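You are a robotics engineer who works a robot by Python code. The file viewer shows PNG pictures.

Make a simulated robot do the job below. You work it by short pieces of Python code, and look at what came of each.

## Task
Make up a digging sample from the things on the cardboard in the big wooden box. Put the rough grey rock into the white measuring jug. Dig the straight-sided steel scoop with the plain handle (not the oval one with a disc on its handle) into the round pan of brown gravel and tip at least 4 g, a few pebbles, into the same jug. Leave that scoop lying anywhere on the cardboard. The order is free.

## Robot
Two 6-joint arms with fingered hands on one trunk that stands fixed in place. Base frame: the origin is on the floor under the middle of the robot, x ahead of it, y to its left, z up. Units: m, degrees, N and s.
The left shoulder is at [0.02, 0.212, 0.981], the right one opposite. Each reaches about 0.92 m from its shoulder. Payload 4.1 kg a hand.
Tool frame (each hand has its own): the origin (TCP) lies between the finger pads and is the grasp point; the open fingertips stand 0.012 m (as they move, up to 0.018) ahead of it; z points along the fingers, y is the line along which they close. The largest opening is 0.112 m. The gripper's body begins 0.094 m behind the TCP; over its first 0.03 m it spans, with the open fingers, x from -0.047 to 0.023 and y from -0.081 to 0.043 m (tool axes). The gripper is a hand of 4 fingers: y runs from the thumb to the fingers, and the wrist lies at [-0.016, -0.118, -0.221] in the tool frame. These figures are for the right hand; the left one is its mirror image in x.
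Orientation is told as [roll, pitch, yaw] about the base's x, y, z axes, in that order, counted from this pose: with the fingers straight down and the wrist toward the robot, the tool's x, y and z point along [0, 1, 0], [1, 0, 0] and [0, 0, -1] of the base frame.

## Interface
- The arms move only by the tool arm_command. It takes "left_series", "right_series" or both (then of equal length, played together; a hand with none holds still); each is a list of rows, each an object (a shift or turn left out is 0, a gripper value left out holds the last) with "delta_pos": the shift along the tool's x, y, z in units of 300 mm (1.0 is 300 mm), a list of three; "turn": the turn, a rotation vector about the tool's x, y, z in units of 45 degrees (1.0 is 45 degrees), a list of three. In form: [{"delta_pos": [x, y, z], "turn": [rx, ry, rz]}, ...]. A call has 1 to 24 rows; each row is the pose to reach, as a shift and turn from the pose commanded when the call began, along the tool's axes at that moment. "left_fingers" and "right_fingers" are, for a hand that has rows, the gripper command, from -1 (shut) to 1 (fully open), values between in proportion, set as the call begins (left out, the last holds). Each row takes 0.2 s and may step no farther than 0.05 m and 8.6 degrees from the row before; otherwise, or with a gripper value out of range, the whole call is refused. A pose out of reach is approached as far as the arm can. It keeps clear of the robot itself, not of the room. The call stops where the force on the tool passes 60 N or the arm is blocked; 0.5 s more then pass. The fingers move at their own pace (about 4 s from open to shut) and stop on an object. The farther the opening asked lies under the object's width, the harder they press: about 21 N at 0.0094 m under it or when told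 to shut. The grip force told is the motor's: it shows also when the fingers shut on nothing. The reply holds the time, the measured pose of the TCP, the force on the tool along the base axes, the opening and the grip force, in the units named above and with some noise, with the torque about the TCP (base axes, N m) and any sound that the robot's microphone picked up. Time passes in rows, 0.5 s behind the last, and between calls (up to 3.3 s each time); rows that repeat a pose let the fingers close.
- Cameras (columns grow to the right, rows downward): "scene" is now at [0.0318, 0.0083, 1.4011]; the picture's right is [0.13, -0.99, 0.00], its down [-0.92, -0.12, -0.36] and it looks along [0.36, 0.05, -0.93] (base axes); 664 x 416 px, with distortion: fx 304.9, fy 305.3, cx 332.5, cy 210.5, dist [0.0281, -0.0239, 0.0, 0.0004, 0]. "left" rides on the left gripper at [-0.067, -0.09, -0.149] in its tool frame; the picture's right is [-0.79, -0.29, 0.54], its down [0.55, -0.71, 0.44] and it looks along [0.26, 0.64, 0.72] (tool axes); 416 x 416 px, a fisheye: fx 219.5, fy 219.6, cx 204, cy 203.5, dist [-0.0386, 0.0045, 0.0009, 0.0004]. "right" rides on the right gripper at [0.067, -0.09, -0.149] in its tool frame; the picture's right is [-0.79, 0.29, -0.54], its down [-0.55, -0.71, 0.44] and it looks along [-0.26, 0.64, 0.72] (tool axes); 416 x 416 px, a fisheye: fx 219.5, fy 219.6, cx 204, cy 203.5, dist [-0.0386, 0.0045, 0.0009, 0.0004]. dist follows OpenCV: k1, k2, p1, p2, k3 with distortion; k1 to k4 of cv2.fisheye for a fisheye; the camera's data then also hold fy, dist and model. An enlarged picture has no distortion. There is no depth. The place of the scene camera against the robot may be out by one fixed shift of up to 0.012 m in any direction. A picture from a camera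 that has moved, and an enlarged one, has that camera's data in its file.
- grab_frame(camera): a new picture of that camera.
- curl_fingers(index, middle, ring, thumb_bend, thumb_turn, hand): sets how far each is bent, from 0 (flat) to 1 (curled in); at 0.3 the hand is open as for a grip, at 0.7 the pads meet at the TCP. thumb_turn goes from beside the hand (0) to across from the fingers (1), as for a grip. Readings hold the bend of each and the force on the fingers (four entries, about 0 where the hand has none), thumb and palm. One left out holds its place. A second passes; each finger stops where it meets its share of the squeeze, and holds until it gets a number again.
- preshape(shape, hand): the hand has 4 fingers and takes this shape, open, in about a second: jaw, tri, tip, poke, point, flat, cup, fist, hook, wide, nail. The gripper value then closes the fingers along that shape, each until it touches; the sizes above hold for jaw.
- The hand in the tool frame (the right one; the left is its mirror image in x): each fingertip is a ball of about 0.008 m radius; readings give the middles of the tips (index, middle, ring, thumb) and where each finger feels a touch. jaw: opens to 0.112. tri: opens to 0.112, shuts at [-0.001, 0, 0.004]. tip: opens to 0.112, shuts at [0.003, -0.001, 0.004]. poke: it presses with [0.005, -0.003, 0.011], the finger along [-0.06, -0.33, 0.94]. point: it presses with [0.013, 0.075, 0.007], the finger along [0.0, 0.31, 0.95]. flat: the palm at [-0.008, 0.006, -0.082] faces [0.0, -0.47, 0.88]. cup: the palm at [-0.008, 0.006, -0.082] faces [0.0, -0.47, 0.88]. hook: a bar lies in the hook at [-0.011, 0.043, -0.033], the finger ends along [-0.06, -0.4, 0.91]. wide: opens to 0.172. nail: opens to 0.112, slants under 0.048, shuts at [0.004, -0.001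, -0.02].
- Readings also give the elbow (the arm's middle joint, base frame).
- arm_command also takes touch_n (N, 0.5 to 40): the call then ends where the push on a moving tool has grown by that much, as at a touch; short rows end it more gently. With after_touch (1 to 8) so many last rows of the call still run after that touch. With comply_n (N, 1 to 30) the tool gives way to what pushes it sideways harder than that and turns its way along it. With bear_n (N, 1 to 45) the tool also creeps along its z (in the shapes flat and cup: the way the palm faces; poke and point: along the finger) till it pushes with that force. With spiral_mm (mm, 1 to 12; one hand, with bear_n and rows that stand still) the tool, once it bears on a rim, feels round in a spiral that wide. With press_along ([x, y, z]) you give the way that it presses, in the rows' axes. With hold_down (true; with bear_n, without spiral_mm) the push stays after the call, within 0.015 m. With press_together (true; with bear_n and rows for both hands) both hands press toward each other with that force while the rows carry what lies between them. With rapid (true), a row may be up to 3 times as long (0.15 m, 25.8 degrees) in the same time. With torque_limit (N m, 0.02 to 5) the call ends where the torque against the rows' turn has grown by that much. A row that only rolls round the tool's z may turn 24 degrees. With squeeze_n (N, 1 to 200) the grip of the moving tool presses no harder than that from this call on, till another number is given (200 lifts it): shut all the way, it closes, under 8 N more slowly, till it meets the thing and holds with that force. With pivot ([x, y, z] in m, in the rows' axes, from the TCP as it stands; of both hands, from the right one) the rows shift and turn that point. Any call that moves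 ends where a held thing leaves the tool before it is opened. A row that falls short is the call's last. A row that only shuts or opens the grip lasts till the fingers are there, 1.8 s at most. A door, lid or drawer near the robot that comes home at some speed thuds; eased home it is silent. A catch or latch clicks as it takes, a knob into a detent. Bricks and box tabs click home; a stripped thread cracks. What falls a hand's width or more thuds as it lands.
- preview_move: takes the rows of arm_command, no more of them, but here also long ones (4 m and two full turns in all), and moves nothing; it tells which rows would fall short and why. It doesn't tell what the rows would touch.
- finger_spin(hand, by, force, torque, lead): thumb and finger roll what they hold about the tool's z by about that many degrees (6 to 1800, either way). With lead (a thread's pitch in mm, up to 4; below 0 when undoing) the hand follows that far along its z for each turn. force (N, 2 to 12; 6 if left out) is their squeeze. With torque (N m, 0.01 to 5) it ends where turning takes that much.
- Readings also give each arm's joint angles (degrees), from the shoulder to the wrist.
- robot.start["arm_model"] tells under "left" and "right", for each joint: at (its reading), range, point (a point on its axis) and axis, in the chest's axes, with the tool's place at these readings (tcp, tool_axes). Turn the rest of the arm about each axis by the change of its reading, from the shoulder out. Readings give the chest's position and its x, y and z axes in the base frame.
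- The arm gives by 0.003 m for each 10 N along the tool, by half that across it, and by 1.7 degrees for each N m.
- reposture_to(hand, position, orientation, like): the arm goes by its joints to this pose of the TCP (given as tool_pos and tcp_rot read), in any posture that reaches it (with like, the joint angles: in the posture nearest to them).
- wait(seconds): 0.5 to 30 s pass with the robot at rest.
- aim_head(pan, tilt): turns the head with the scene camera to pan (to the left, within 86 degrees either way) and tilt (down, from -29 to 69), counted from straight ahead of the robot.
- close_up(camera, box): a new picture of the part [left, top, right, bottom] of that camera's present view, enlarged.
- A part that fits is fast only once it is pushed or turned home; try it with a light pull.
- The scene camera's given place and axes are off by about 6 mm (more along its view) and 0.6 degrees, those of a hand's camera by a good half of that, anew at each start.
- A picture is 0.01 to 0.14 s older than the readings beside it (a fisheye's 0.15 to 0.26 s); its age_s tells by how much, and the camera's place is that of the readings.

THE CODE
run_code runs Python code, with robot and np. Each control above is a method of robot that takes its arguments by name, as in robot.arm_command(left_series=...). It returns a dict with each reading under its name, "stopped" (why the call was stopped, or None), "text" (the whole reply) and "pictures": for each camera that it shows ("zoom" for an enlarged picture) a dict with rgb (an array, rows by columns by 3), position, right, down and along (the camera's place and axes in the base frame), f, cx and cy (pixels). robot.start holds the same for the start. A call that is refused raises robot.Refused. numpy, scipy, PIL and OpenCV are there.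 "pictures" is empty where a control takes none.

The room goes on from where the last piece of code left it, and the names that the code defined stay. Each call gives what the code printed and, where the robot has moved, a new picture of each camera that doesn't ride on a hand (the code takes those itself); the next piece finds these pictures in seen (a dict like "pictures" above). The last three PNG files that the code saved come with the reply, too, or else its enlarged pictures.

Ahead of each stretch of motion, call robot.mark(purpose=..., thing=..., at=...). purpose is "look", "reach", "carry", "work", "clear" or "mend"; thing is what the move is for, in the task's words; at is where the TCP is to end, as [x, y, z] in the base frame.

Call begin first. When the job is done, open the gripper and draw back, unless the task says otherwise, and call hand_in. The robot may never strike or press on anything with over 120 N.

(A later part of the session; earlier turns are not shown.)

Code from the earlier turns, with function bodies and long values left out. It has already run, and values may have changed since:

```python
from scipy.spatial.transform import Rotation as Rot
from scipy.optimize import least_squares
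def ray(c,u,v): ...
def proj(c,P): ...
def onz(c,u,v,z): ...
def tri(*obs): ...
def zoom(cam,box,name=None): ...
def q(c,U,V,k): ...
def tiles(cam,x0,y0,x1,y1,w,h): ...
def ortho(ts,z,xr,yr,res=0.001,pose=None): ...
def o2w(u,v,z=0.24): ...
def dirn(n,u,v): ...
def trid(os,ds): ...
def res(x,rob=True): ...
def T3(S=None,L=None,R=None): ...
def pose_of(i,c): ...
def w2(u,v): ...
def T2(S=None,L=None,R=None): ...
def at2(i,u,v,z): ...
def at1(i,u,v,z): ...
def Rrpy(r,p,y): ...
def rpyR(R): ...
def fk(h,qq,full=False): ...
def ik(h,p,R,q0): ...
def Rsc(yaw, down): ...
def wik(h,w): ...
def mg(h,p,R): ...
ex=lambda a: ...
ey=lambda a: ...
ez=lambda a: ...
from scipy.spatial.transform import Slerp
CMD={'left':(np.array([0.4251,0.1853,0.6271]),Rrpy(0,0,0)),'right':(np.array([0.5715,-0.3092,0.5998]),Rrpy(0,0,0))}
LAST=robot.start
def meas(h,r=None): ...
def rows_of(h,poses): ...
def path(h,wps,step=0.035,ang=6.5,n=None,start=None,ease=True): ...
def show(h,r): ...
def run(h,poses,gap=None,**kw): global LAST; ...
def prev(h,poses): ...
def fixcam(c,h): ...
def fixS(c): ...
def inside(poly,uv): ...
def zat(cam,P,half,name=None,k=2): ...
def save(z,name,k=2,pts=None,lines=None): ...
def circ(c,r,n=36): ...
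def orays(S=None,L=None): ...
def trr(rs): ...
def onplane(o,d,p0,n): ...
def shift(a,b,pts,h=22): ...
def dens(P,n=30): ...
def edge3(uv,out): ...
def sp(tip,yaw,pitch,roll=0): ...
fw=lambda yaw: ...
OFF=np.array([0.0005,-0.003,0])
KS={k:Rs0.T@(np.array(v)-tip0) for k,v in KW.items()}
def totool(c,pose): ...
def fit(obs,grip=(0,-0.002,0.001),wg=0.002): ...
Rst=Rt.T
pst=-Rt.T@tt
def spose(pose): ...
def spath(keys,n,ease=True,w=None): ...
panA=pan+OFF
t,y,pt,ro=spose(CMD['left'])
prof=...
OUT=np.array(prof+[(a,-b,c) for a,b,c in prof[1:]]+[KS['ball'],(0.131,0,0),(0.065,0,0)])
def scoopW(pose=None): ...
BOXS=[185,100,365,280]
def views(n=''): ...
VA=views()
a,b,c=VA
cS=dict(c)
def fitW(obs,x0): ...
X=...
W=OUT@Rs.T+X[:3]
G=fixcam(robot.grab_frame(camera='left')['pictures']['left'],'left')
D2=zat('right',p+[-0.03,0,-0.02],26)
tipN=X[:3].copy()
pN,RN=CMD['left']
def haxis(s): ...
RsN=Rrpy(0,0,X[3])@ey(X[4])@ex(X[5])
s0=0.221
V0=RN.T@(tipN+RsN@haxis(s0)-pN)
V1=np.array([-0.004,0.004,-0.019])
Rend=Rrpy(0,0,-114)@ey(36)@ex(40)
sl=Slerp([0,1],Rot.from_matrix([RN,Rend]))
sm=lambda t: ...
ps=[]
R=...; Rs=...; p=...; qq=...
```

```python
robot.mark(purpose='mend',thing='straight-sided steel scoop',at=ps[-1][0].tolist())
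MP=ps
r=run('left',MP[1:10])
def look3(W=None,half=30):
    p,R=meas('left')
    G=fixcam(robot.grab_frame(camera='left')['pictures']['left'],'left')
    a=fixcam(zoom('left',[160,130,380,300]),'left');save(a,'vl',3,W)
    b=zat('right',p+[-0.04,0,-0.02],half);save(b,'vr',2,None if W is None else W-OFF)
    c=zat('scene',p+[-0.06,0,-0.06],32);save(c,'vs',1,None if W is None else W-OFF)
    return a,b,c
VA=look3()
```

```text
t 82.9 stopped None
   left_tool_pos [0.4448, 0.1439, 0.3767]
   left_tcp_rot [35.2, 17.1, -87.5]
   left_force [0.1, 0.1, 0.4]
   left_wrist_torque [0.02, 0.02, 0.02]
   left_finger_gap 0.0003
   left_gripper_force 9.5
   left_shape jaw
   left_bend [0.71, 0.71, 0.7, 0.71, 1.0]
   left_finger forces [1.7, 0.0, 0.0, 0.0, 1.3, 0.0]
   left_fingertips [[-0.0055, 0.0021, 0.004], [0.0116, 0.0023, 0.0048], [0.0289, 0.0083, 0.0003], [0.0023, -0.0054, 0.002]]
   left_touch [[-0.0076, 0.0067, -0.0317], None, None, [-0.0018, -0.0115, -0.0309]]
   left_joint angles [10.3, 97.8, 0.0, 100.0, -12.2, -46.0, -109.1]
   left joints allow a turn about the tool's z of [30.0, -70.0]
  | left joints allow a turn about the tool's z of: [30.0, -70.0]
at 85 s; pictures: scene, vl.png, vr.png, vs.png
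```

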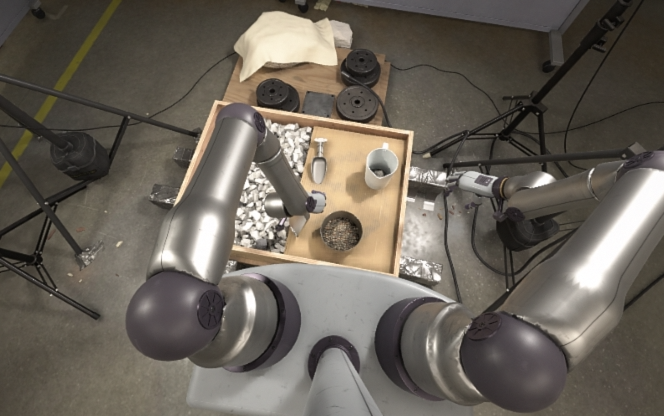

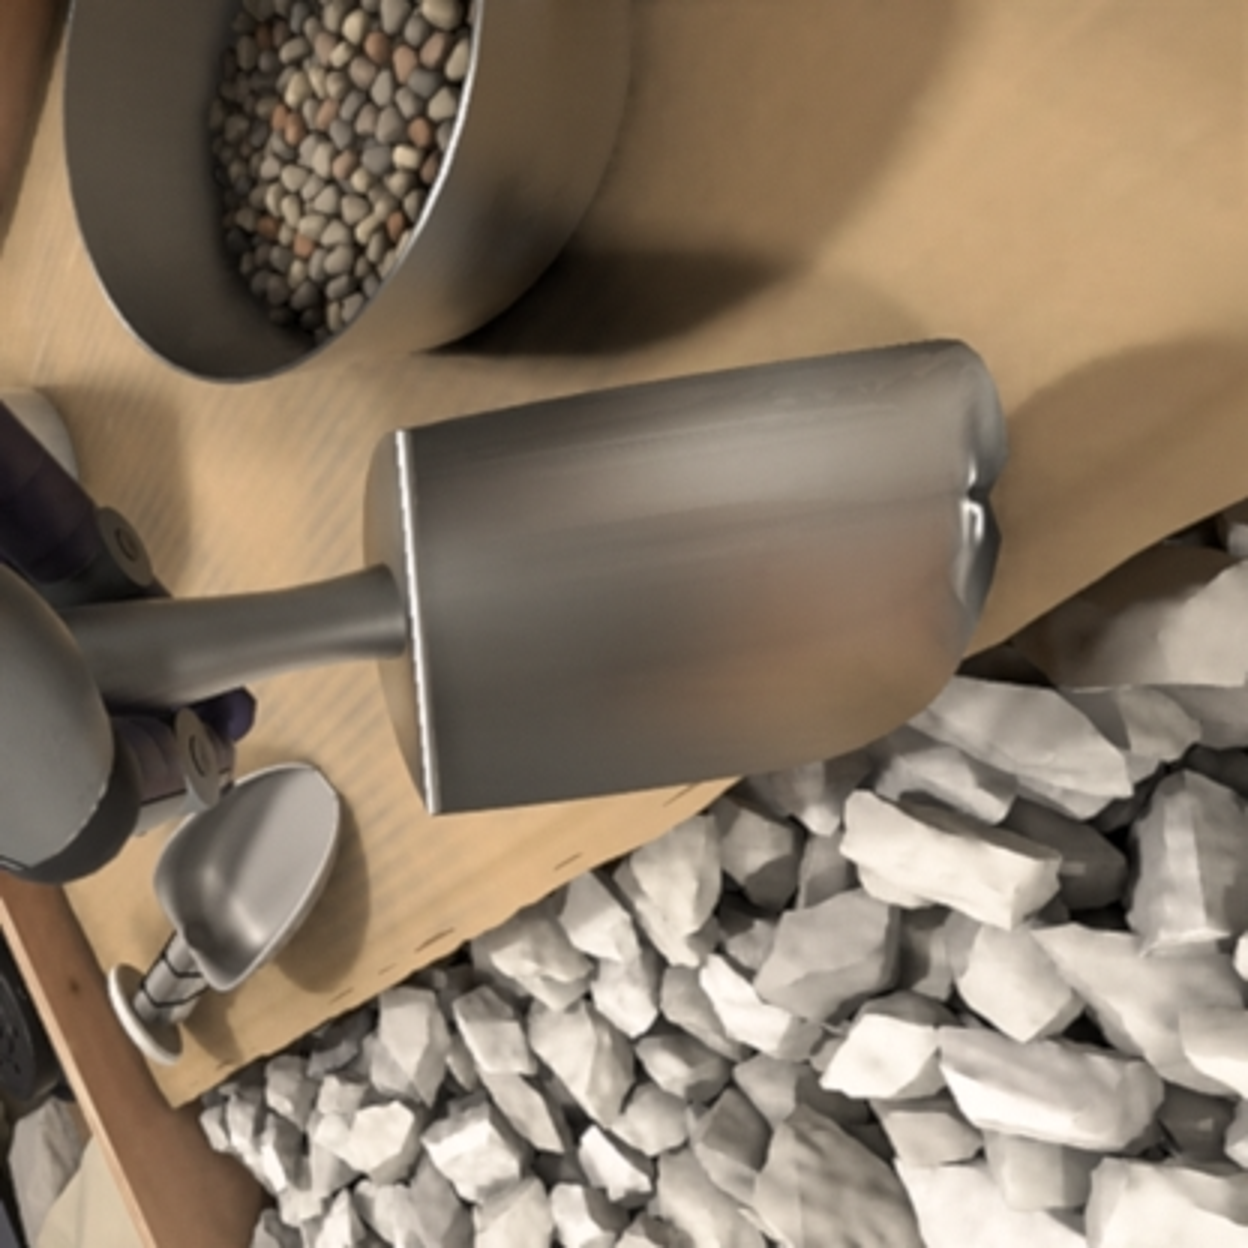

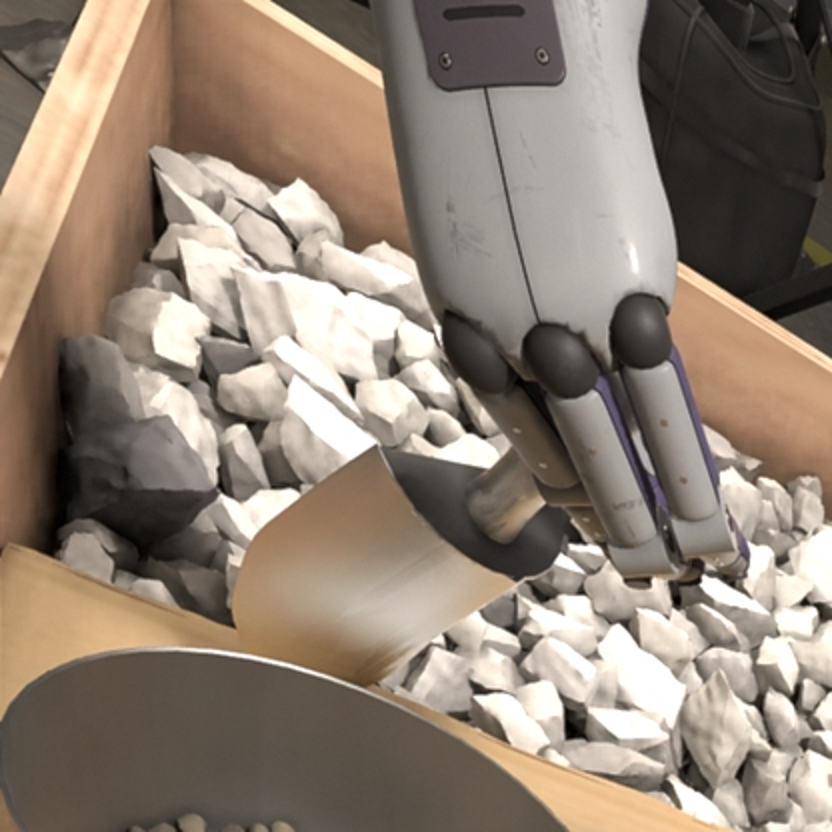

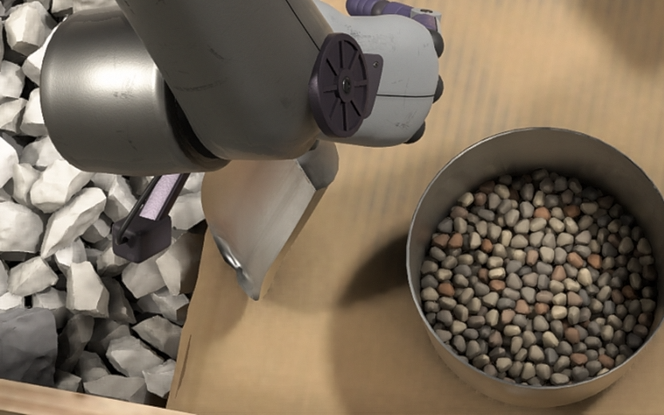

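```python
a,b,c=VA
def offc(c): d=dict(c);d['position']=c['position']+OFF;return d
cS=offc(c);bS=offc(b)
X=fitW([('BL',ray(*q(a,433,812,3)),.001),('BR',ray(*q(a,402,430,3)),.001),('tip',ray(*q(a,1000,495,3)),.002),('BR',ray(*q(bS,379,446,2)),.002),('BR',ray(cS,316,190),.002),('tip',ray(cS,232,266),.002)],X)
def report(X):
    Rs=Rrpy(0,0,X[3])@ey(X[4])@ex(X[5]);p,R=meas('left')
    for k in KS: w=X[:3]+Rs@KS[k];print(k,w,'tool',R.T@(w-p))
    print(R.T@Rs)
report(X)
print('edge',onz(cS,205,230,.235),onz(cS,190,300,.235))
```

```text
tip,yaw,pitch,roll [   0.3532    0.1974    0.2395 -134.6298   51.8914   -7.5528] res [0.7827 0.6919 0.8304 0.238  0.4504 1.1256]
BL [0.4221 0.1846 0.3597] tool [-0.0335 -0.0348  0.0112]
BR [0.3685 0.1402 0.3659] tool [-0.0684  0.0035 -0.0357]
tip [0.3532 0.1974 0.2395] tool [-0.1582 -0.0146  0.0695]
grip [0.4124 0.1441 0.3771] tool [-0.0265 -0.0016 -0.0186]
ball [0.4335 0.1243 0.4198] tool [ 0.0171  0.0055 -0.0452]
[[ 0.8533 -0.505   0.1299]
 [ 0.201   0.5483  0.8118]
 [-0.4812 -0.6666  0.5694]]
edge [0.3757 0.2208 0.235 ] [0.3307 0.2217 0.235 ]
at 85 s; pictures: none, as the robot has not moved
```

```python
# reachable wrist cloud, boundary j2=117.5
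Bd=np.array([fk('left',[a_,117.5,0,b_,0,0,0],1)[2][5] for a_ in np.arange(-40,70,1.) for b_ in np.arange(15,147,2.)])
print('lowest wrist z; rows x, cols y',np.arange(-0.1,0.26,0.05))
for x_ in np.arange(0.2,0.56,0.05):
    print(round(x_,2),[round(float(Bd[np.argmin(np.hypot(Bd[:,0]-x_,Bd[:,1]-y_))][2]),3) for y_ in np.arange(-0.1,0.26,0.05)])
def gripT(hp,s,lean,roll):
    Rst=ex(roll)@ey(lean);return Rst,haxis(s)-Rst@np.array(hp)
def j2for(G_,tip,yaw,pitch,roll):
    Rs=Rrpy(0,0,yaw)@ey(pitch)@ex(roll);m=mg('left',tip+Rs@G_[1],Rs@G_[0]);return 999 if m is None else m[1]
dig=[(-0.02,0.262,48),(0.005,0.245,42),(0.03,0.243,35),(0.048,0.246,30)]
for nm,G_ in [('pinch',gripT([0,0,0],.157,9,3))]+[('power s%.3f l%d r%d'%(s_,l_,r_),gripT([0,0.003,-0.055],s_,l_,r_)) for s_ in(.17,.185) for l_ in(5,18) for r_ in(0,15,30)]+[('mid l%d r%d'%(l_,r_),gripT([0,0.0,-0.033],.175,l_,r_)) for l_ in (-20,5) for r_ in(0,15,30)]:
    print(nm,[(y_,round(float(max(j2for(G_,panA+fw(y_)*d+[0,0,z],y_,pt,0) for d,z,pt in dig)),1)) for y_ in(-135,-115,-100,-85,-70)])
```

```text
lowest wrist z; rows x, cols y [-0.1  -0.05  0.    0.05  0.1   0.15  0.2   0.25]
0.2 [0.569, 0.571, 0.577, 0.565, 0.541, 0.508, 0.481, 0.449]
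0.25 [0.57, 0.566, 0.553, 0.538, 0.516, 0.493, 0.468, 0.449]
0.3 [0.577, 0.558, 0.543, 0.524, 0.505, 0.485, 0.467, 0.45]
0.35 [0.579, 0.559, 0.54, 0.522, 0.504, 0.487, 0.471, 0.459]
0.4 [0.593, 0.569, 0.547, 0.529, 0.511, 0.495, 0.483, 0.475]
0.45 [0.618, 0.591, 0.568, 0.546, 0.531, 0.517, 0.503, 0.498]
0.5 [0.664, 0.625, 0.601, 0.575, 0.558, 0.546, 0.54, 0.537]
0.55 [0.702, 0.686, 0.651, 0.624, 0.605, 0.597, 0.585, 0.576]
pinch [(-135, 112.5), (-115, 111.8), (-100, 112.5), (-85, 114.3), (-70, 116.6)]
power s0.170 l5 r0 [(-135, 999.0), (-115, 120.9), (-100, 118.0), (-85, 116.7), (-70, 116.7)]
power s0.170 l5 r15 [(-135, 118.6), (-115, 116.6), (-100, 115.8), (-85, 115.7), (-70, 116.2)]
power s0.170 l5 r30 [(-135, 117.0), (-115, 116.8), (-100, 116.9), (-85, 117.2), (-70, 117.7)]
power s0.170 l18 r0 [(-135, 999.0), (-115, 123.4), (-100, 121.2), (-85, 120.8), (-70, 121.7)]
power s0.170 l18 r15 [(-135, 120.8), (-115, 119.5), (-100, 119.6), (-85, 120.4), (-70, 121.6)]
power s0.170 l18 r30 [(-135, 119.6), (-115, 120.3), (-100, 121.1), (-85, 122.1), (-70, 123.1)]
power s0.185 l5 r0 [(-135, 999.0), (-115, 120.3), (-100, 117.0), (-85, 115.3), (-70, 115.0)]
power s0.185 l5 r15 [(-135, 118.1), (-115, 115.7), (-100, 114.7), (-85, 114.2), (-70, 114.4)]
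power s0.185 l5 r30 [(-135, 116.3), (-115, 115.9), (-100, 115.7), (-85, 115.6), (-70, 115.8)]
power s0.185 l18 r0 [(-135, 999.0), (-115, 122.3), (-100, 119.8), (-85, 119.1), (-70, 119.7)]
power s0.185 l18 r15 [(-135, 119.8), (-115, 118.2), (-100, 117.9), (-85, 118.4), (-70, 119.5)]
power s0.185 l18 r30 [(-135, 118.4), (-115, 118.7), (-100, 119.3), (-85, 120.0), (-70, 120.9)]
mid l-20 r0 [(-135, 999.0), (-115, 120.0), (-100, 114.1), (-85, 110.5), (-70, 108.5)]
mid l-20 r15 [(-135, 117.1), (-115, 113.6), (-100, 111.2), (-85, 109.2), (-70, 107.8)]
mid l-20 r30 [(-135, 114.5), (-115, 113.3), (-100, 112.1), (-85, 110.9), (-70, 109.7)]
mid l5 r0 [(-135, 120.1), (-115, 115.4), (-100, 113.7), (-85, 113.2), (-70, 113.9)]
mid l5 r15 [(-135, 114.2), (-115, 113.0), (-100, 112.8), (-85, 113.3), (-70, 114.3)]
mid l5 r30 [(-135, 114.2), (-115, 114.5), (-100, 114.9), (-85, 115.5), (-70, 116.1)]
at 85 s; pictures: none, as the robot has not moved
```

```python
robot.mark(purpose='mend',thing='straight-sided steel scoop',at=CMD['left'][0].tolist())
r=robot.curl_fingers(index=0.81,middle=0.81,ring=0.81,thumb_bend=0.54,hand='left');LAST=r;show('left',r)
VA=look3()
```

```text
t 85.9 stopped None
   left_tool_pos [0.4451, 0.1443, 0.377]
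   left_tcp_rot [35.2, 17.1, -87.5]
   left_force [0.5, 0.5, 0.7]
   left_mean force [0.25, -0.06, -0.15]
   left_wrist_torque [0.02, 0.01, 0.01]
   left_finger_gap 0.0252
   left_gripper_force 0.0
   left_shape fingers
   left_bend [0.65, 0.78, 0.8, 0.58, 1.0]
   left_finger forces [0.1, 0.2, 0.1, 0.0, 0.0, 0.1]
   left_fingertips [[-0.0073, 0.0081, 0.006], [0.0103, -0.0082, -0.0054], [0.0283, -0.0116, -0.0129], [0.0053, -0.0303, 0.0022]]
   left_joint angles [10.3, 97.8, 0.0, 100.1, -12.2, -46.0, -109.1]
at 88 s; pictures: scene, vl.png, vr.png, vs.png
```

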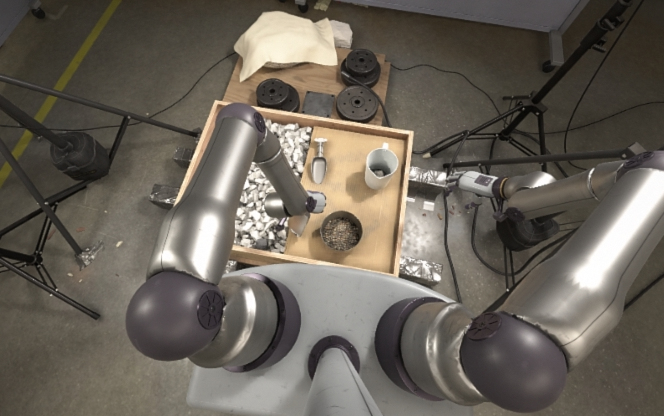

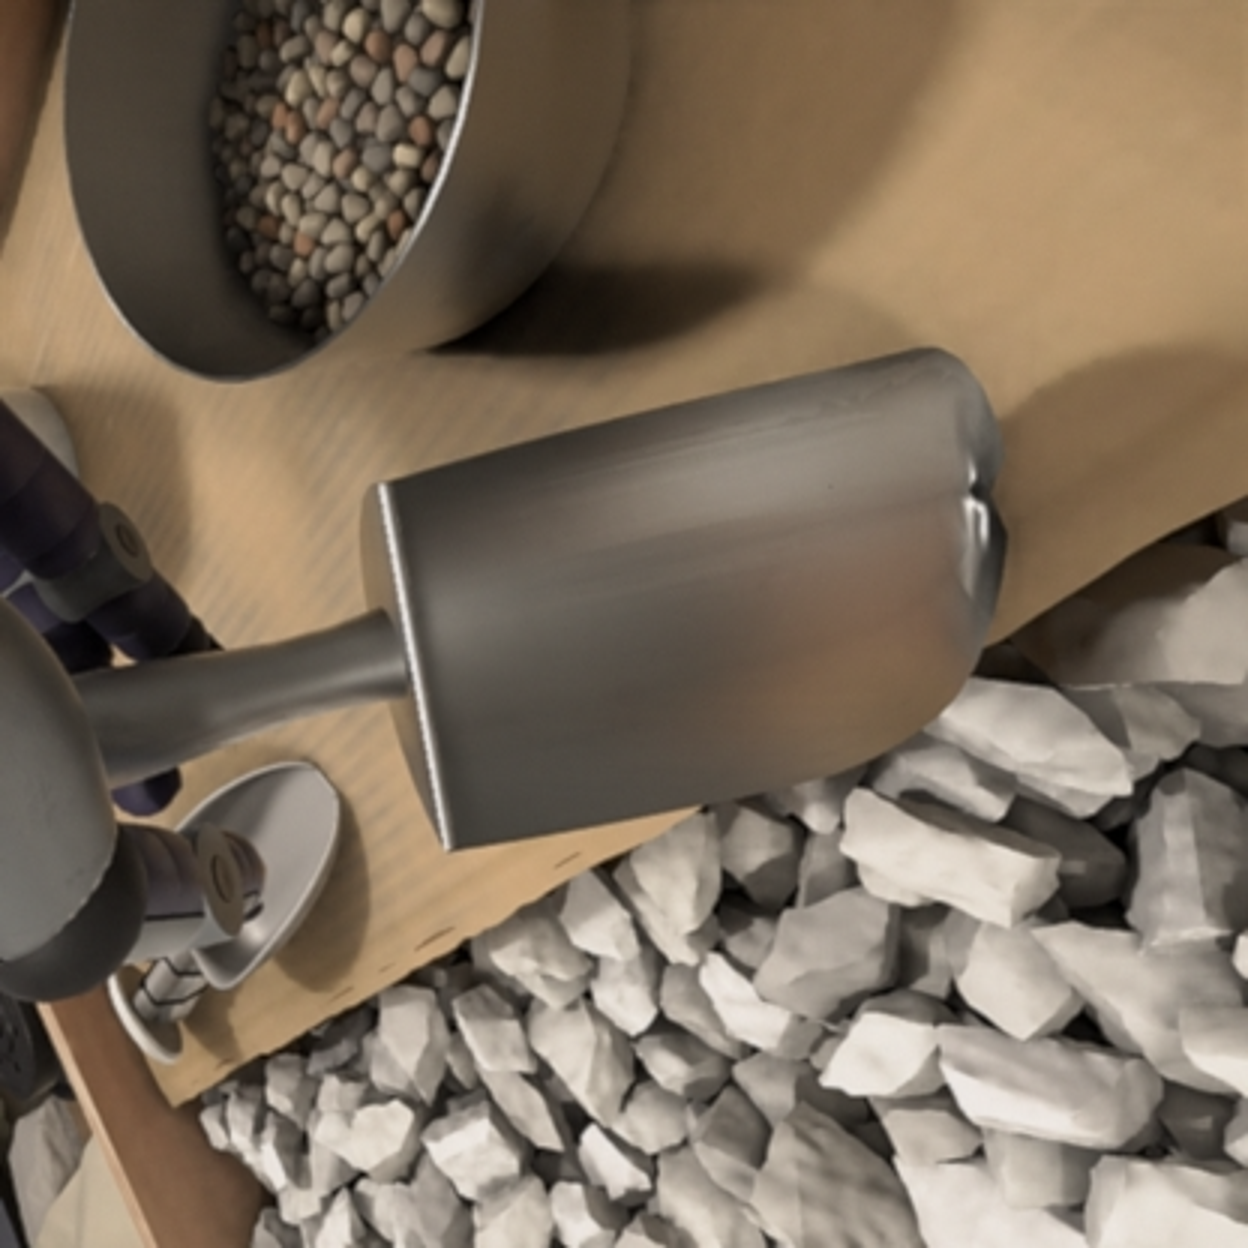

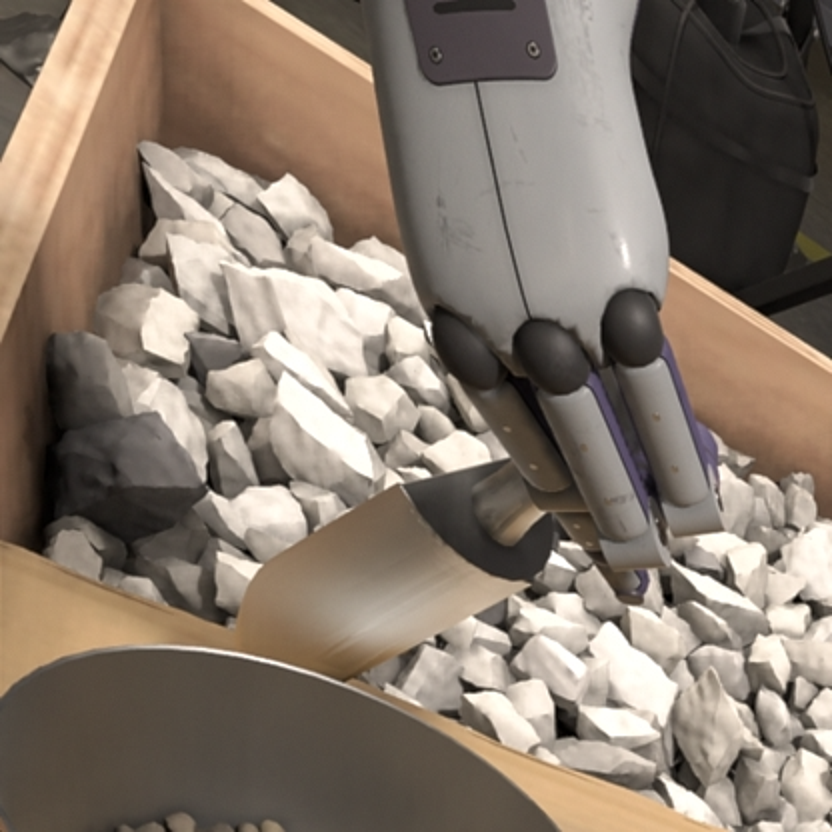

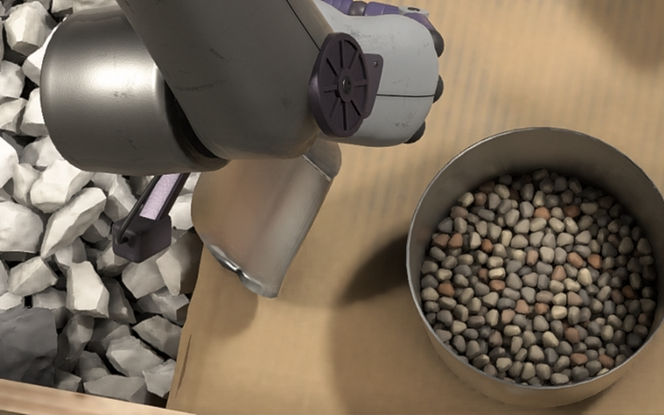

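```python
r=robot.grab_frame(camera='left');print({k:v for k,v in r.items() if k.startswith('left_')})
a,b,c=VA;cS=offc(c);bS=offc(b)
X=fitW([('BL',ray(*q(a,448,851,3)),.001),('BR',ray(*q(a,381,483,3)),.001),('tip',ray(*q(a,1000,495,3)),.002),('BR',ray(*q(bS,402,485,2)),.002),('BR',ray(cS,333,179),.002),('tip',ray(cS,232,267),.002)],X);report(X)
D1=zat('left',meas('left')[0]+meas('left')[1]@np.array([0,-0.005,-0.025]),55,'d1',2)
D2=zat('scene',meas('left')[0],12,'d2',1)
```

```text
{}
tip,yaw,pitch,roll [   0.3544    0.1983    0.2375 -127.4865   49.3501   -5.2482] res [0.6603 1.98   1.1929 1.9023 2.9781 0.8107]
BL [0.427  0.1907 0.356 ] tool [-0.0327 -0.0388  0.0184]
BR [0.3809 0.1382 0.3607] tool [-0.0611  0.0079 -0.0251]
tip [0.3544 0.1983 0.2375] tool [-0.1588 -0.0143  0.072 ]
grip [0.4239 0.1484 0.3715] tool [-0.021  -0.0031 -0.0066]
ball [0.4488 0.1302 0.4129] tool [ 0.0247  0.0031 -0.0297]
[[ 0.8968 -0.4118  0.1618]
 [ 0.177   0.6691  0.7218]
 [-0.4054 -0.6187  0.673 ]]
at 92 s; pictures: d1.png, d2.png
```

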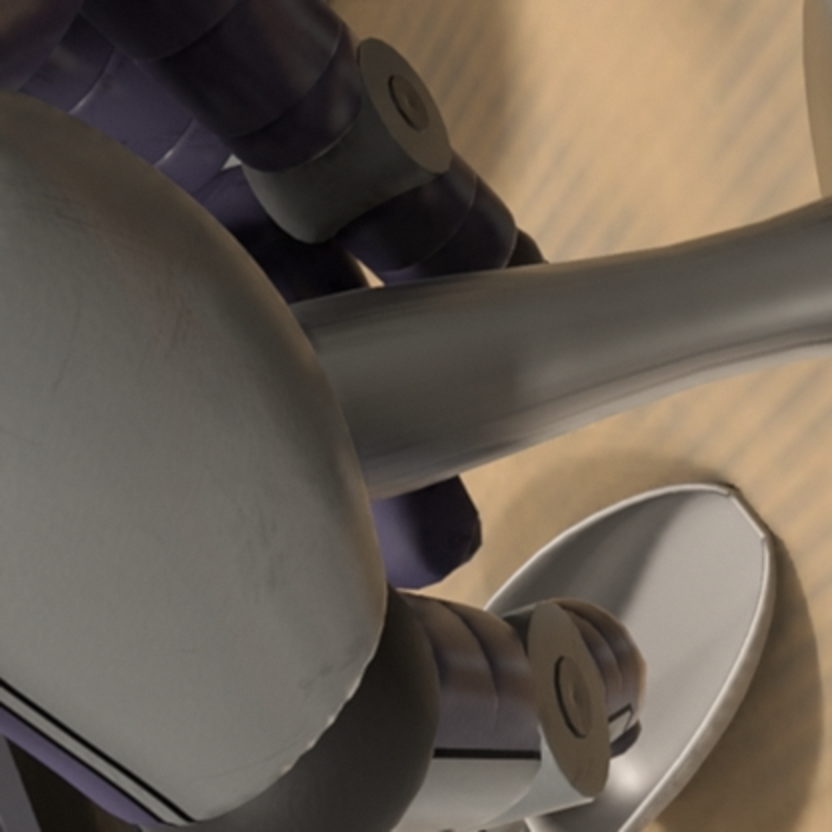

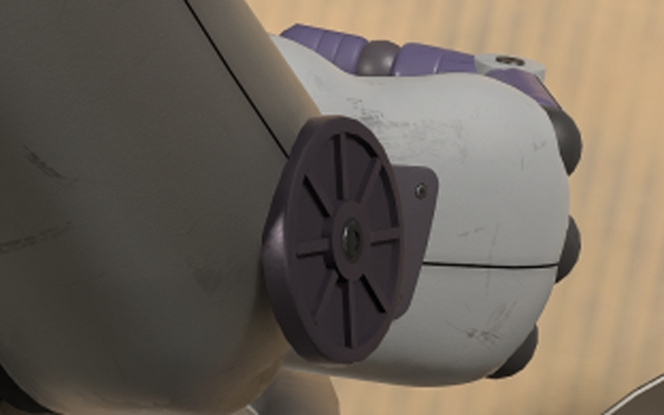

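```python
r=robot.curl_fingers(middle=0.88,ring=0.88,hand='left');LAST=r;show('left',r)
r=robot.curl_fingers(index=0.82,hand='left');LAST=r;show('left',r)
VA=look3()
```

```text
t 96.3 stopped None
   left_tool_pos [0.445, 0.1443, 0.377]
   left_tcp_rot [35.3, 17.1, -87.5]
   left_force [0.0, -0.7, -0.1]
   left_mean force [0.03, -0.02, -0.4]
   left_wrist_torque [0.0, -0.01, 0.0]
   left_finger_gap 0.0253
   left_gripper_force 0.4
   left_shape fingers
   left_bend [0.65, 0.88, 0.88, 0.58, 1.0]
   left_finger forces [0.1, 0.3, 0.1, 0.0, 0.0, 0.1]
   left_fingertips [[-0.0073, 0.0081, 0.006], [0.0111, -0.0187, -0.0261], [0.0278, -0.0218, -0.0309], [0.0053, -0.0303, 0.0022]]
   left_joint angles [10.3, 97.8, 0.0, 100.1, -12.2, -46.0, -109.1]
t 97.3 stopped None
   left_tool_pos [0.445, 0.1442, 0.377]
   left_tcp_rot [35.3, 17.1, -87.5]
   left_force [-0.7, -0.9, 0.4]
   left_mean force [-0.02, 0.27, -0.15]
   left_wrist_torque [-0.04, -0.01, 0.0]
   left_finger_gap 0.0336
   left_gripper_force 0.5
   left_shape fingers
   left_bend [0.59, 0.88, 0.88, 0.57, 1.0]
   left_finger forces [0.1, 0.2, 0.0, 0.0, 0.0, 0.0]
   left_fingertips [[-0.007, 0.0166, 0.0078], [0.0111, -0.0187, -0.0261], [0.0278, -0.0218, -0.0309], [0.0053, -0.0303, 0.0022]]
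   left_joint angles [10.3, 97.8, 0.0, 100.1, -12.2, -46.0, -109.1]
at 99 s; pictures: scene, vl.png, vr.png, vs.png
```

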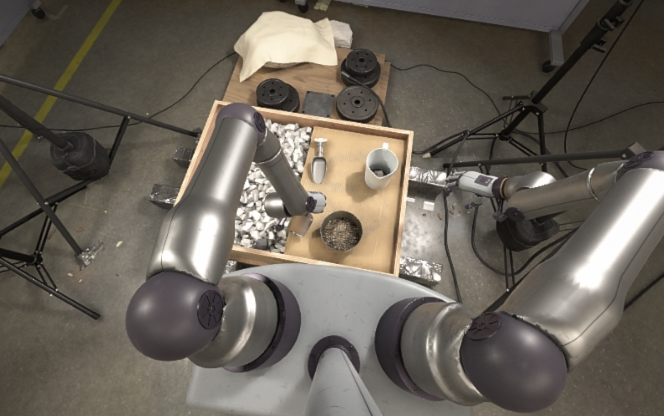

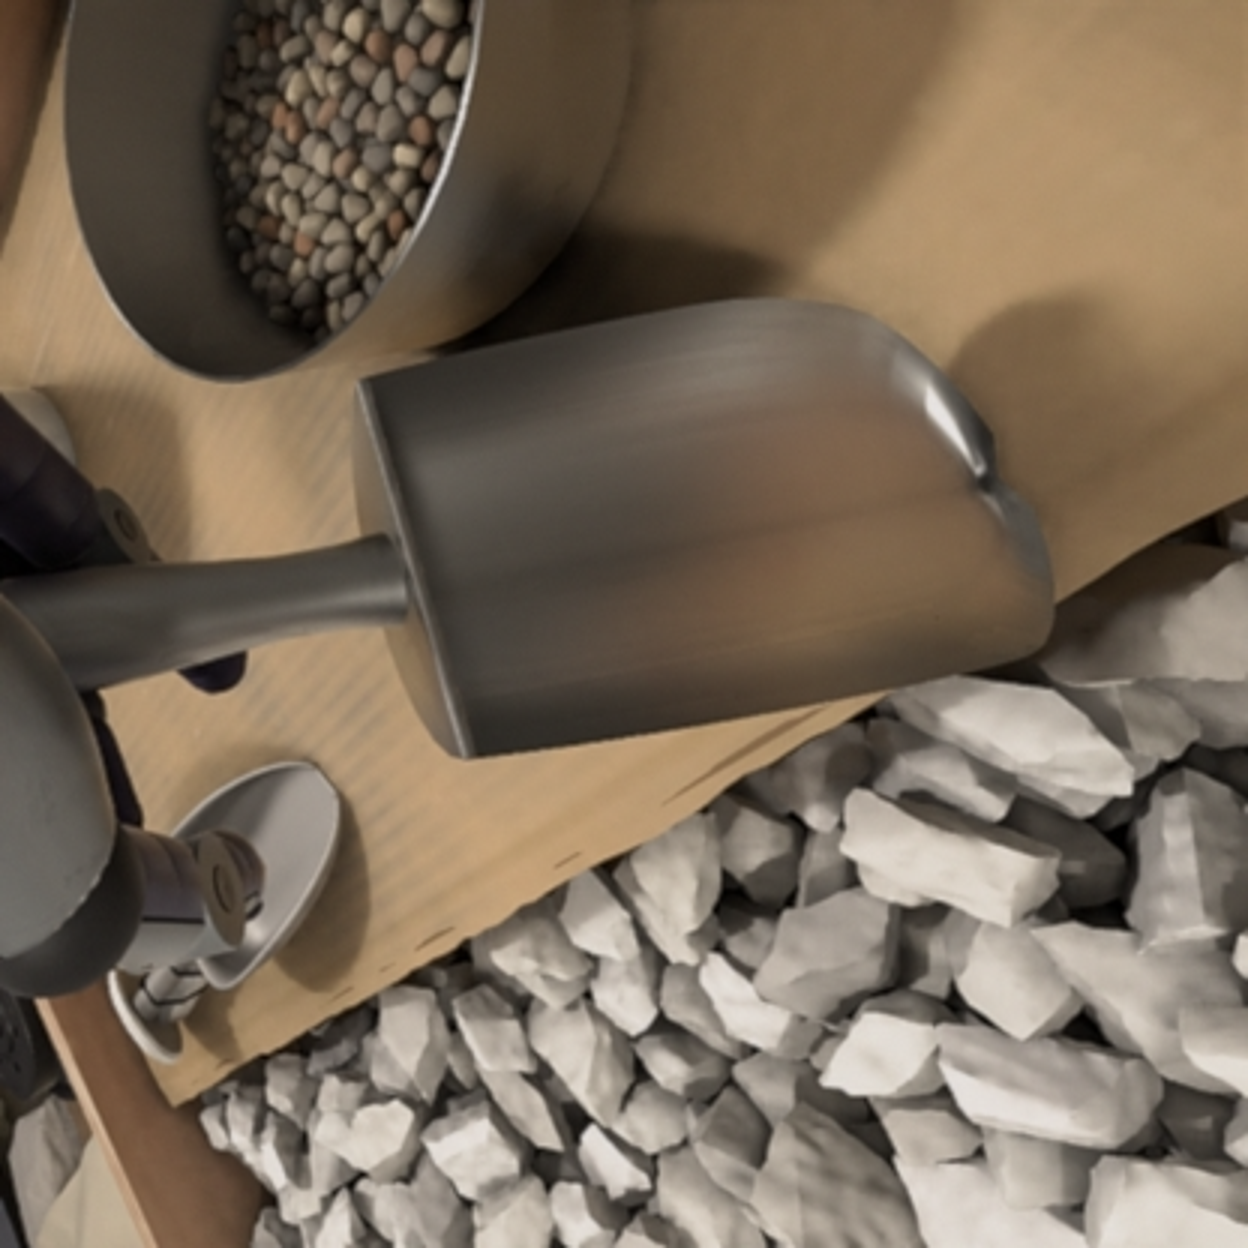

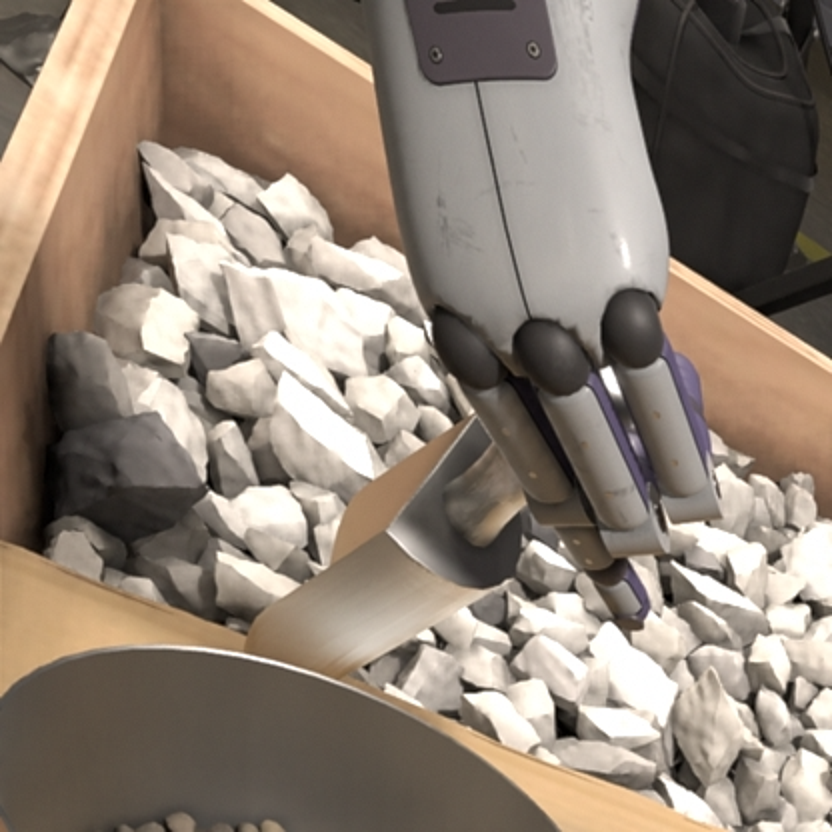

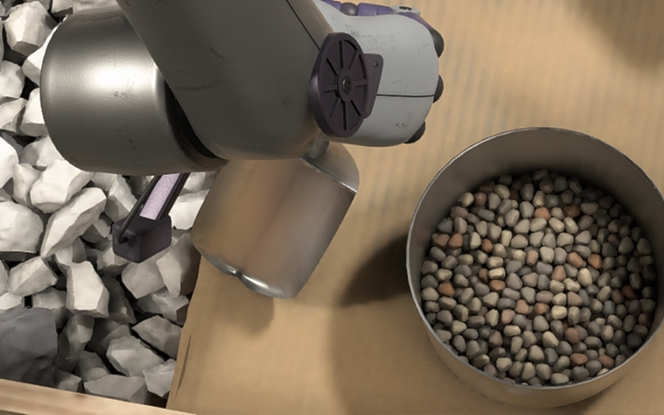

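```python
print(LAST['text'])
a,b,c=VA;cS=offc(c);bS=offc(b)
X=fitW([('BL',ray(*q(a,468,757,3)),.001),('BR',ray(*q(a,363,380,3)),.001),('tip',ray(*q(a,1002,478,3)),.002),('BR',ray(*q(bS,386,531,2)),.002),('BR',ray(cS,358,193),.002),('tip',ray(cS,236,272),.002)],X);report(X)
D1=zat('left',meas('left')[0]+meas('left')[1]@np.array([0,0.005,-0.045]),55,'d1',2)
D2=zat('right',meas('left')[0]+meas('left')[1]@np.array([0,0.02,-0.035]),14,'d2',2)
```

```text
time_s: 97.3
left_tool_pos: [0.445, 0.1442, 0.377]
left_tcp_rot: [35.3, 17.1, -87.5]
left_force: [-0.7, -0.9, 0.4]
left_mean force: [-0.02, 0.27, -0.15]
left_wrist_torque: [-0.04, -0.01, 0.0]
left_finger_gap: 0.0336
left_gripper_force: 0.5
left_shape: fingers
left_bend: [0.59, 0.88, 0.88, 0.57, 1.0]
left_finger forces: [0.1, 0.2, 0.0, 0.0, 0.0, 0.0]
left_fingertips: [[-0.007, 0.0166, 0.0078], [0.0111, -0.0187, -0.0261], [0.0278, -0.0218, -0.0309], [0.0053, -0.0303, 0.0022]]
left_joint angles: [10.3, 97.8, 0.0, 100.1, -12.2, -46.0, -109.1]
left_elbow: [0.3777, 0.2464, 0.8748]
right_tool_pos: [0.4676, -0.351, 0.4803]
right_tcp_rot: [0.0, -0.2, 54.8]
right_force: [0.3, -0.2, 0.3]
right_mean force: [0.05, -0.02, -0.1]
right_wrist_torque: [0.0, -0.02, 0.03]
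right_finger_gap: 0.0579
right_gripper_force: 0.0
right_shape: jaw
right_bend: [0.49, 0.49, 0.49, 0.49, 1.0]
right_finger forces: [0.0, 0.0, 0.0, 0.0, 0.0, 0.0]
right_fingertips: [[0.0091, 0.0364, 0.0053], [-0.0103, 0.0373, 0.0048], [-0.0321, 0.0367, 0.0014], [-0.001, -0.0376, 0.0036]]
right_joint angles: [40.0, 71.9, 0.0, 98.1, -92.6, -21.6, -4.0]
right_elbow: [0.3011, -0.4607, 0.9774]
chest position: [-0.0006, 0.0001, 0.9807]
chest axes: [[1.0, 0.0, 0.0], [0.0, 1.0, 0.0], [0.0, 0.0, 1.0]]
head pan, tilt: [7.7, 68.8]
tip,yaw,pitch,roll [   0.3512    0.1953    0.2378 -128.4626   51.9914   20.4987] res [0.4455 1.0081 0.8498 0.6981 0.7583 0.7383]
BL [0.4004 0.1834 0.3674] tool [-0.0472 -0.0365 -0.0074]
BR [0.3749 0.1199 0.3528] tool [-0.0677  0.0273 -0.0273]
tip [0.3512 0.1953 0.2378] tool [-0.1609 -0.0118  0.069 ]
grip [0.4094 0.1398 0.3749] tool [-0.0299  0.0033 -0.0197]
ball [0.4314 0.1211 0.4177] tool [ 0.0144  0.0096 -0.0456]
[[ 0.8833 -0.2993  0.3609]
 [ 0.1542  0.9123  0.3793]
 [-0.4428 -0.2794  0.852 ]]
at 103 s; pictures: d1.png, d2.png
```

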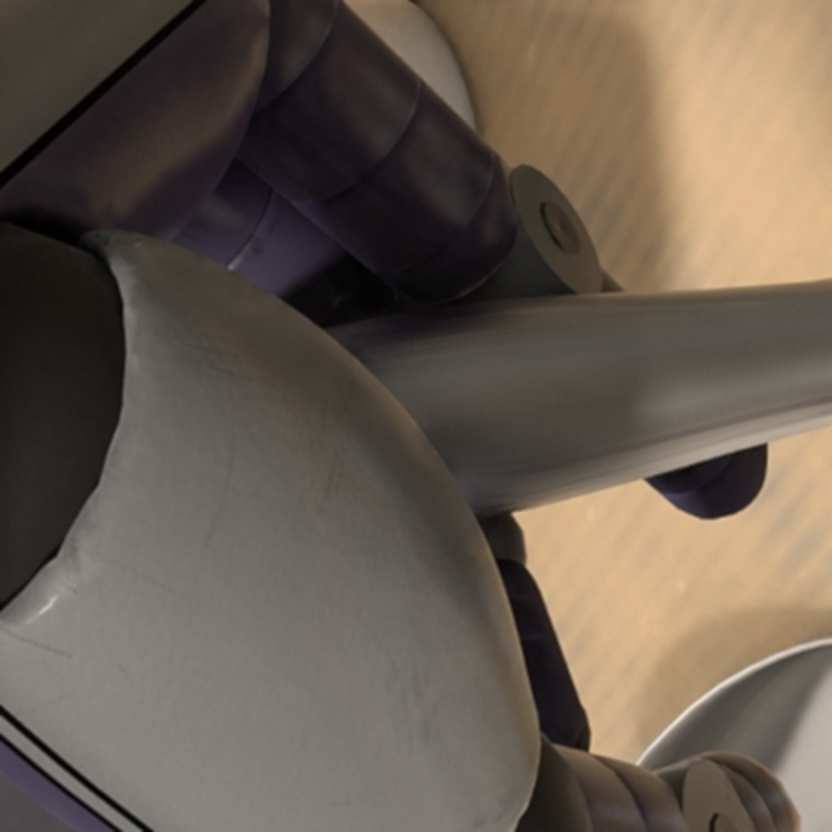

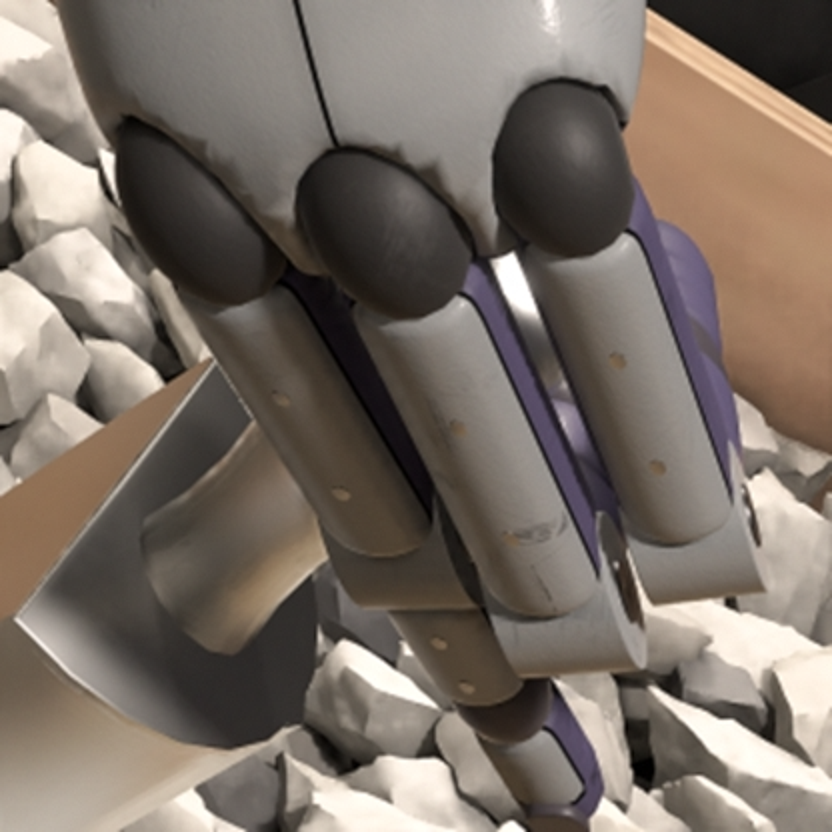

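```python
tipN=X[:3].copy();pN,RN=CMD['left'];pm,Rm_=meas('left');dp=pN-pm
RsN=Rrpy(0,0,X[3])@ey(X[4])@ex(X[5])
s0=0.205;V0=RN.T@(tipN+RsN@haxis(s0)-pm);print(V0)
V1=np.array([0.011,0.009,-0.041])
Rend=Rrpy(0,0,-117)@ey(33)@ex(28)@ey(6)
sl=Slerp([0,1],Rot.from_matrix([RN,Rend]));print(np.degrees(Rot.from_matrix(RN.T@Rend).magnitude()))
ps=[];qq=LAST['left_joint angles']
for t_ in np.arange(1,16)/15:
    a_=sm(t_/0.6);b_=sm((t_-0.15)/0.85)
    Rs=Rrpy(0,0,X[3]+(-117-X[3])*b_)@ey(X[4]+(33-X[4])*b_)@ex(X[5]+(10-X[5])*b_);R=sl(b_).as_matrix()
    s_=s0+(0.183-s0)*a_
    p=tipN+Rs@haxis(s_)-R@(V0+(V1-V0)*b_)+dp;ps.append((p,R))
    qq,e=ik('left',p,R,qq)
    print(p,qq,e,*[k+str((R.T@(tipN+Rs@KS[k]-p)).round(3)) for k in('ball','BL','BR')])
pv=prev('left',ps);print(pv)
if pv.startswith('every'):
    robot.mark(purpose='mend',thing='straight-sided steel scoop',at=ps[-1][0].tolist())
    r=run('left',ps);VA=look3()
```

```text
[ 0.0109  0.0092 -0.0436]
18.222920818057037
[0.4461 0.1458 0.3763] [  10.6   97.7    0.    99.8  -12.5  -45.5 -108.9] 0.0 ball[ 0.014  0.011 -0.047] BL[-0.048 -0.035 -0.009] BR[-0.068  0.029 -0.029]
[0.4452 0.1466 0.3747] [  10.8   97.9    0.    99.6  -12.7  -45.6 -109. ] 0.0 ball[ 0.016  0.011 -0.048] BL[-0.046 -0.035 -0.01 ] BR[-0.066  0.029 -0.03 ]
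[0.4447 0.1475 0.372 ] [  11.2   98.3    0.    99.2  -13.   -45.5 -109.3] 0.0 ball[ 0.018  0.012 -0.05 ] BL[-0.044 -0.034 -0.012] BR[-0.064  0.029 -0.031]
[0.446  0.1481 0.368 ] [  11.6   98.8    0.    98.2  -13.5  -45.1 -109.9] 0.0 ball[ 0.021  0.012 -0.051] BL[-0.041 -0.034 -0.015] BR[-0.061  0.03  -0.035]
[0.449  0.1484 0.3631] [  12.1   99.5    0.    96.9  -14.3  -44.4 -110.9] 0.0 ball[ 0.025  0.012 -0.052] BL[-0.04  -0.033 -0.019] BR[-0.058  0.031 -0.038]
[0.4533 0.1486 0.3578] [  12.5  100.2    0.    95.2  -15.3  -43.4 -112. ] 0.0 ball[ 0.028  0.013 -0.052] BL[-0.038 -0.032 -0.023] BR[-0.055  0.032 -0.043]
[0.4587 0.1486 0.3524] [  13.   101.     0.    93.3  -16.4  -42.3 -113.2] 0.0 ball[ 0.032  0.013 -0.052] BL[-0.037 -0.032 -0.027] BR[-0.051  0.034 -0.047]
[0.465  0.1485 0.3474] [  13.4  101.7    0.    91.3  -17.7  -41.1 -114.5] 0.0 ball[ 0.034  0.013 -0.051] BL[-0.037 -0.031 -0.03 ] BR[-0.049  0.035 -0.051]
[0.472  0.1482 0.3431] [  13.7  102.4    0.    89.3  -19.   -39.8 -115.6] 0.0 ball[ 0.036  0.012 -0.049] BL[-0.038 -0.03  -0.034] BR[-0.047  0.036 -0.055]
[0.4792 0.148  0.3392] [  14.   103.1    0.    87.3  -20.3  -38.5 -116.6] 0.0 ball[ 0.036  0.012 -0.047] BL[-0.039 -0.029 -0.037] BR[-0.045  0.038 -0.058]
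[0.4857 0.148  0.3354] [  14.3  103.7    0.    85.4  -21.8  -37.2 -117.4] 0.0 ball[ 0.036  0.011 -0.045] BL[-0.04  -0.028 -0.039] BR[-0.044  0.039 -0.061]
[0.4914 0.1482 0.3319] [  14.7  104.3    0.    83.6  -23.1  -36.1 -118. ] 0.0 ball[ 0.036  0.011 -0.044] BL[-0.041 -0.027 -0.042] BR[-0.042  0.04  -0.063]
[0.4957 0.1486 0.3291] [  15.   104.8    0.    82.2  -24.3  -35.3 -118.5] 0.0 ball[ 0.037  0.01  -0.042] BL[-0.041 -0.026 -0.044] BR[-0.041  0.041 -0.066]
[0.4986 0.1489 0.3272] [  15.2  105.2    0.    81.3  -25.1  -34.7 -118.7] 0.0 ball[ 0.037  0.01  -0.042] BL[-0.042 -0.025 -0.045] BR[-0.039  0.041 -0.067]
[0.4996 0.149  0.3265] [  15.3  105.3    0.    81.   -25.4  -34.5 -118.8] 0.0 ball[ 0.037  0.01  -0.041] BL[-0.042 -0.025 -0.046] BR[-0.039  0.041 -0.067]
every row is in reach
left fingertips at the last pose, as now bent (base frame): [[0.497, 0.137, 0.31], [0.491, 0.157, 0.358], [0.499, 0.152, 0.373], [0.509, 0.174, 0.34]]
t 109.9 stopped None
   left_tool_pos [0.4985, 0.1489, 0.3259]
   left_tcp_rot [42.5, 23.4, -100.9]
   left_force [0.0, 0.5, 0.4]
   left_wrist_torque [0.0, 0.0, 0.0]
   left_finger_gap 0.038
   left_gripper_force 0.4
   left_shape fingers
   left_bend [0.56, 0.88, 0.88, 0.55, 1.0]
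   left_finger forces [0.1, 0.0, 0.4, 0.0, 0.1, 0.0]
   left_fingertips [[-0.0084, 0.0208, 0.0081], [0.0111, -0.0187, -0.0261], [0.0275, -0.0221, -0.0303], [0.0053, -0.0303, 0.0022]]
   left_touch [None, None, [0.0299, 0.0109, -0.044], None]
   left_joint angles [15.3, 105.4, 0.0, 81.1, -25.2, -34.9, -119.3]
   left joints allow a turn about the tool's z of [20.0, -50.0]
  | left joints allow a turn about the tool's z of: [20.0, -50.0]
at 112 s; pictures: scene, vl.png, vr.png, vs.png
```

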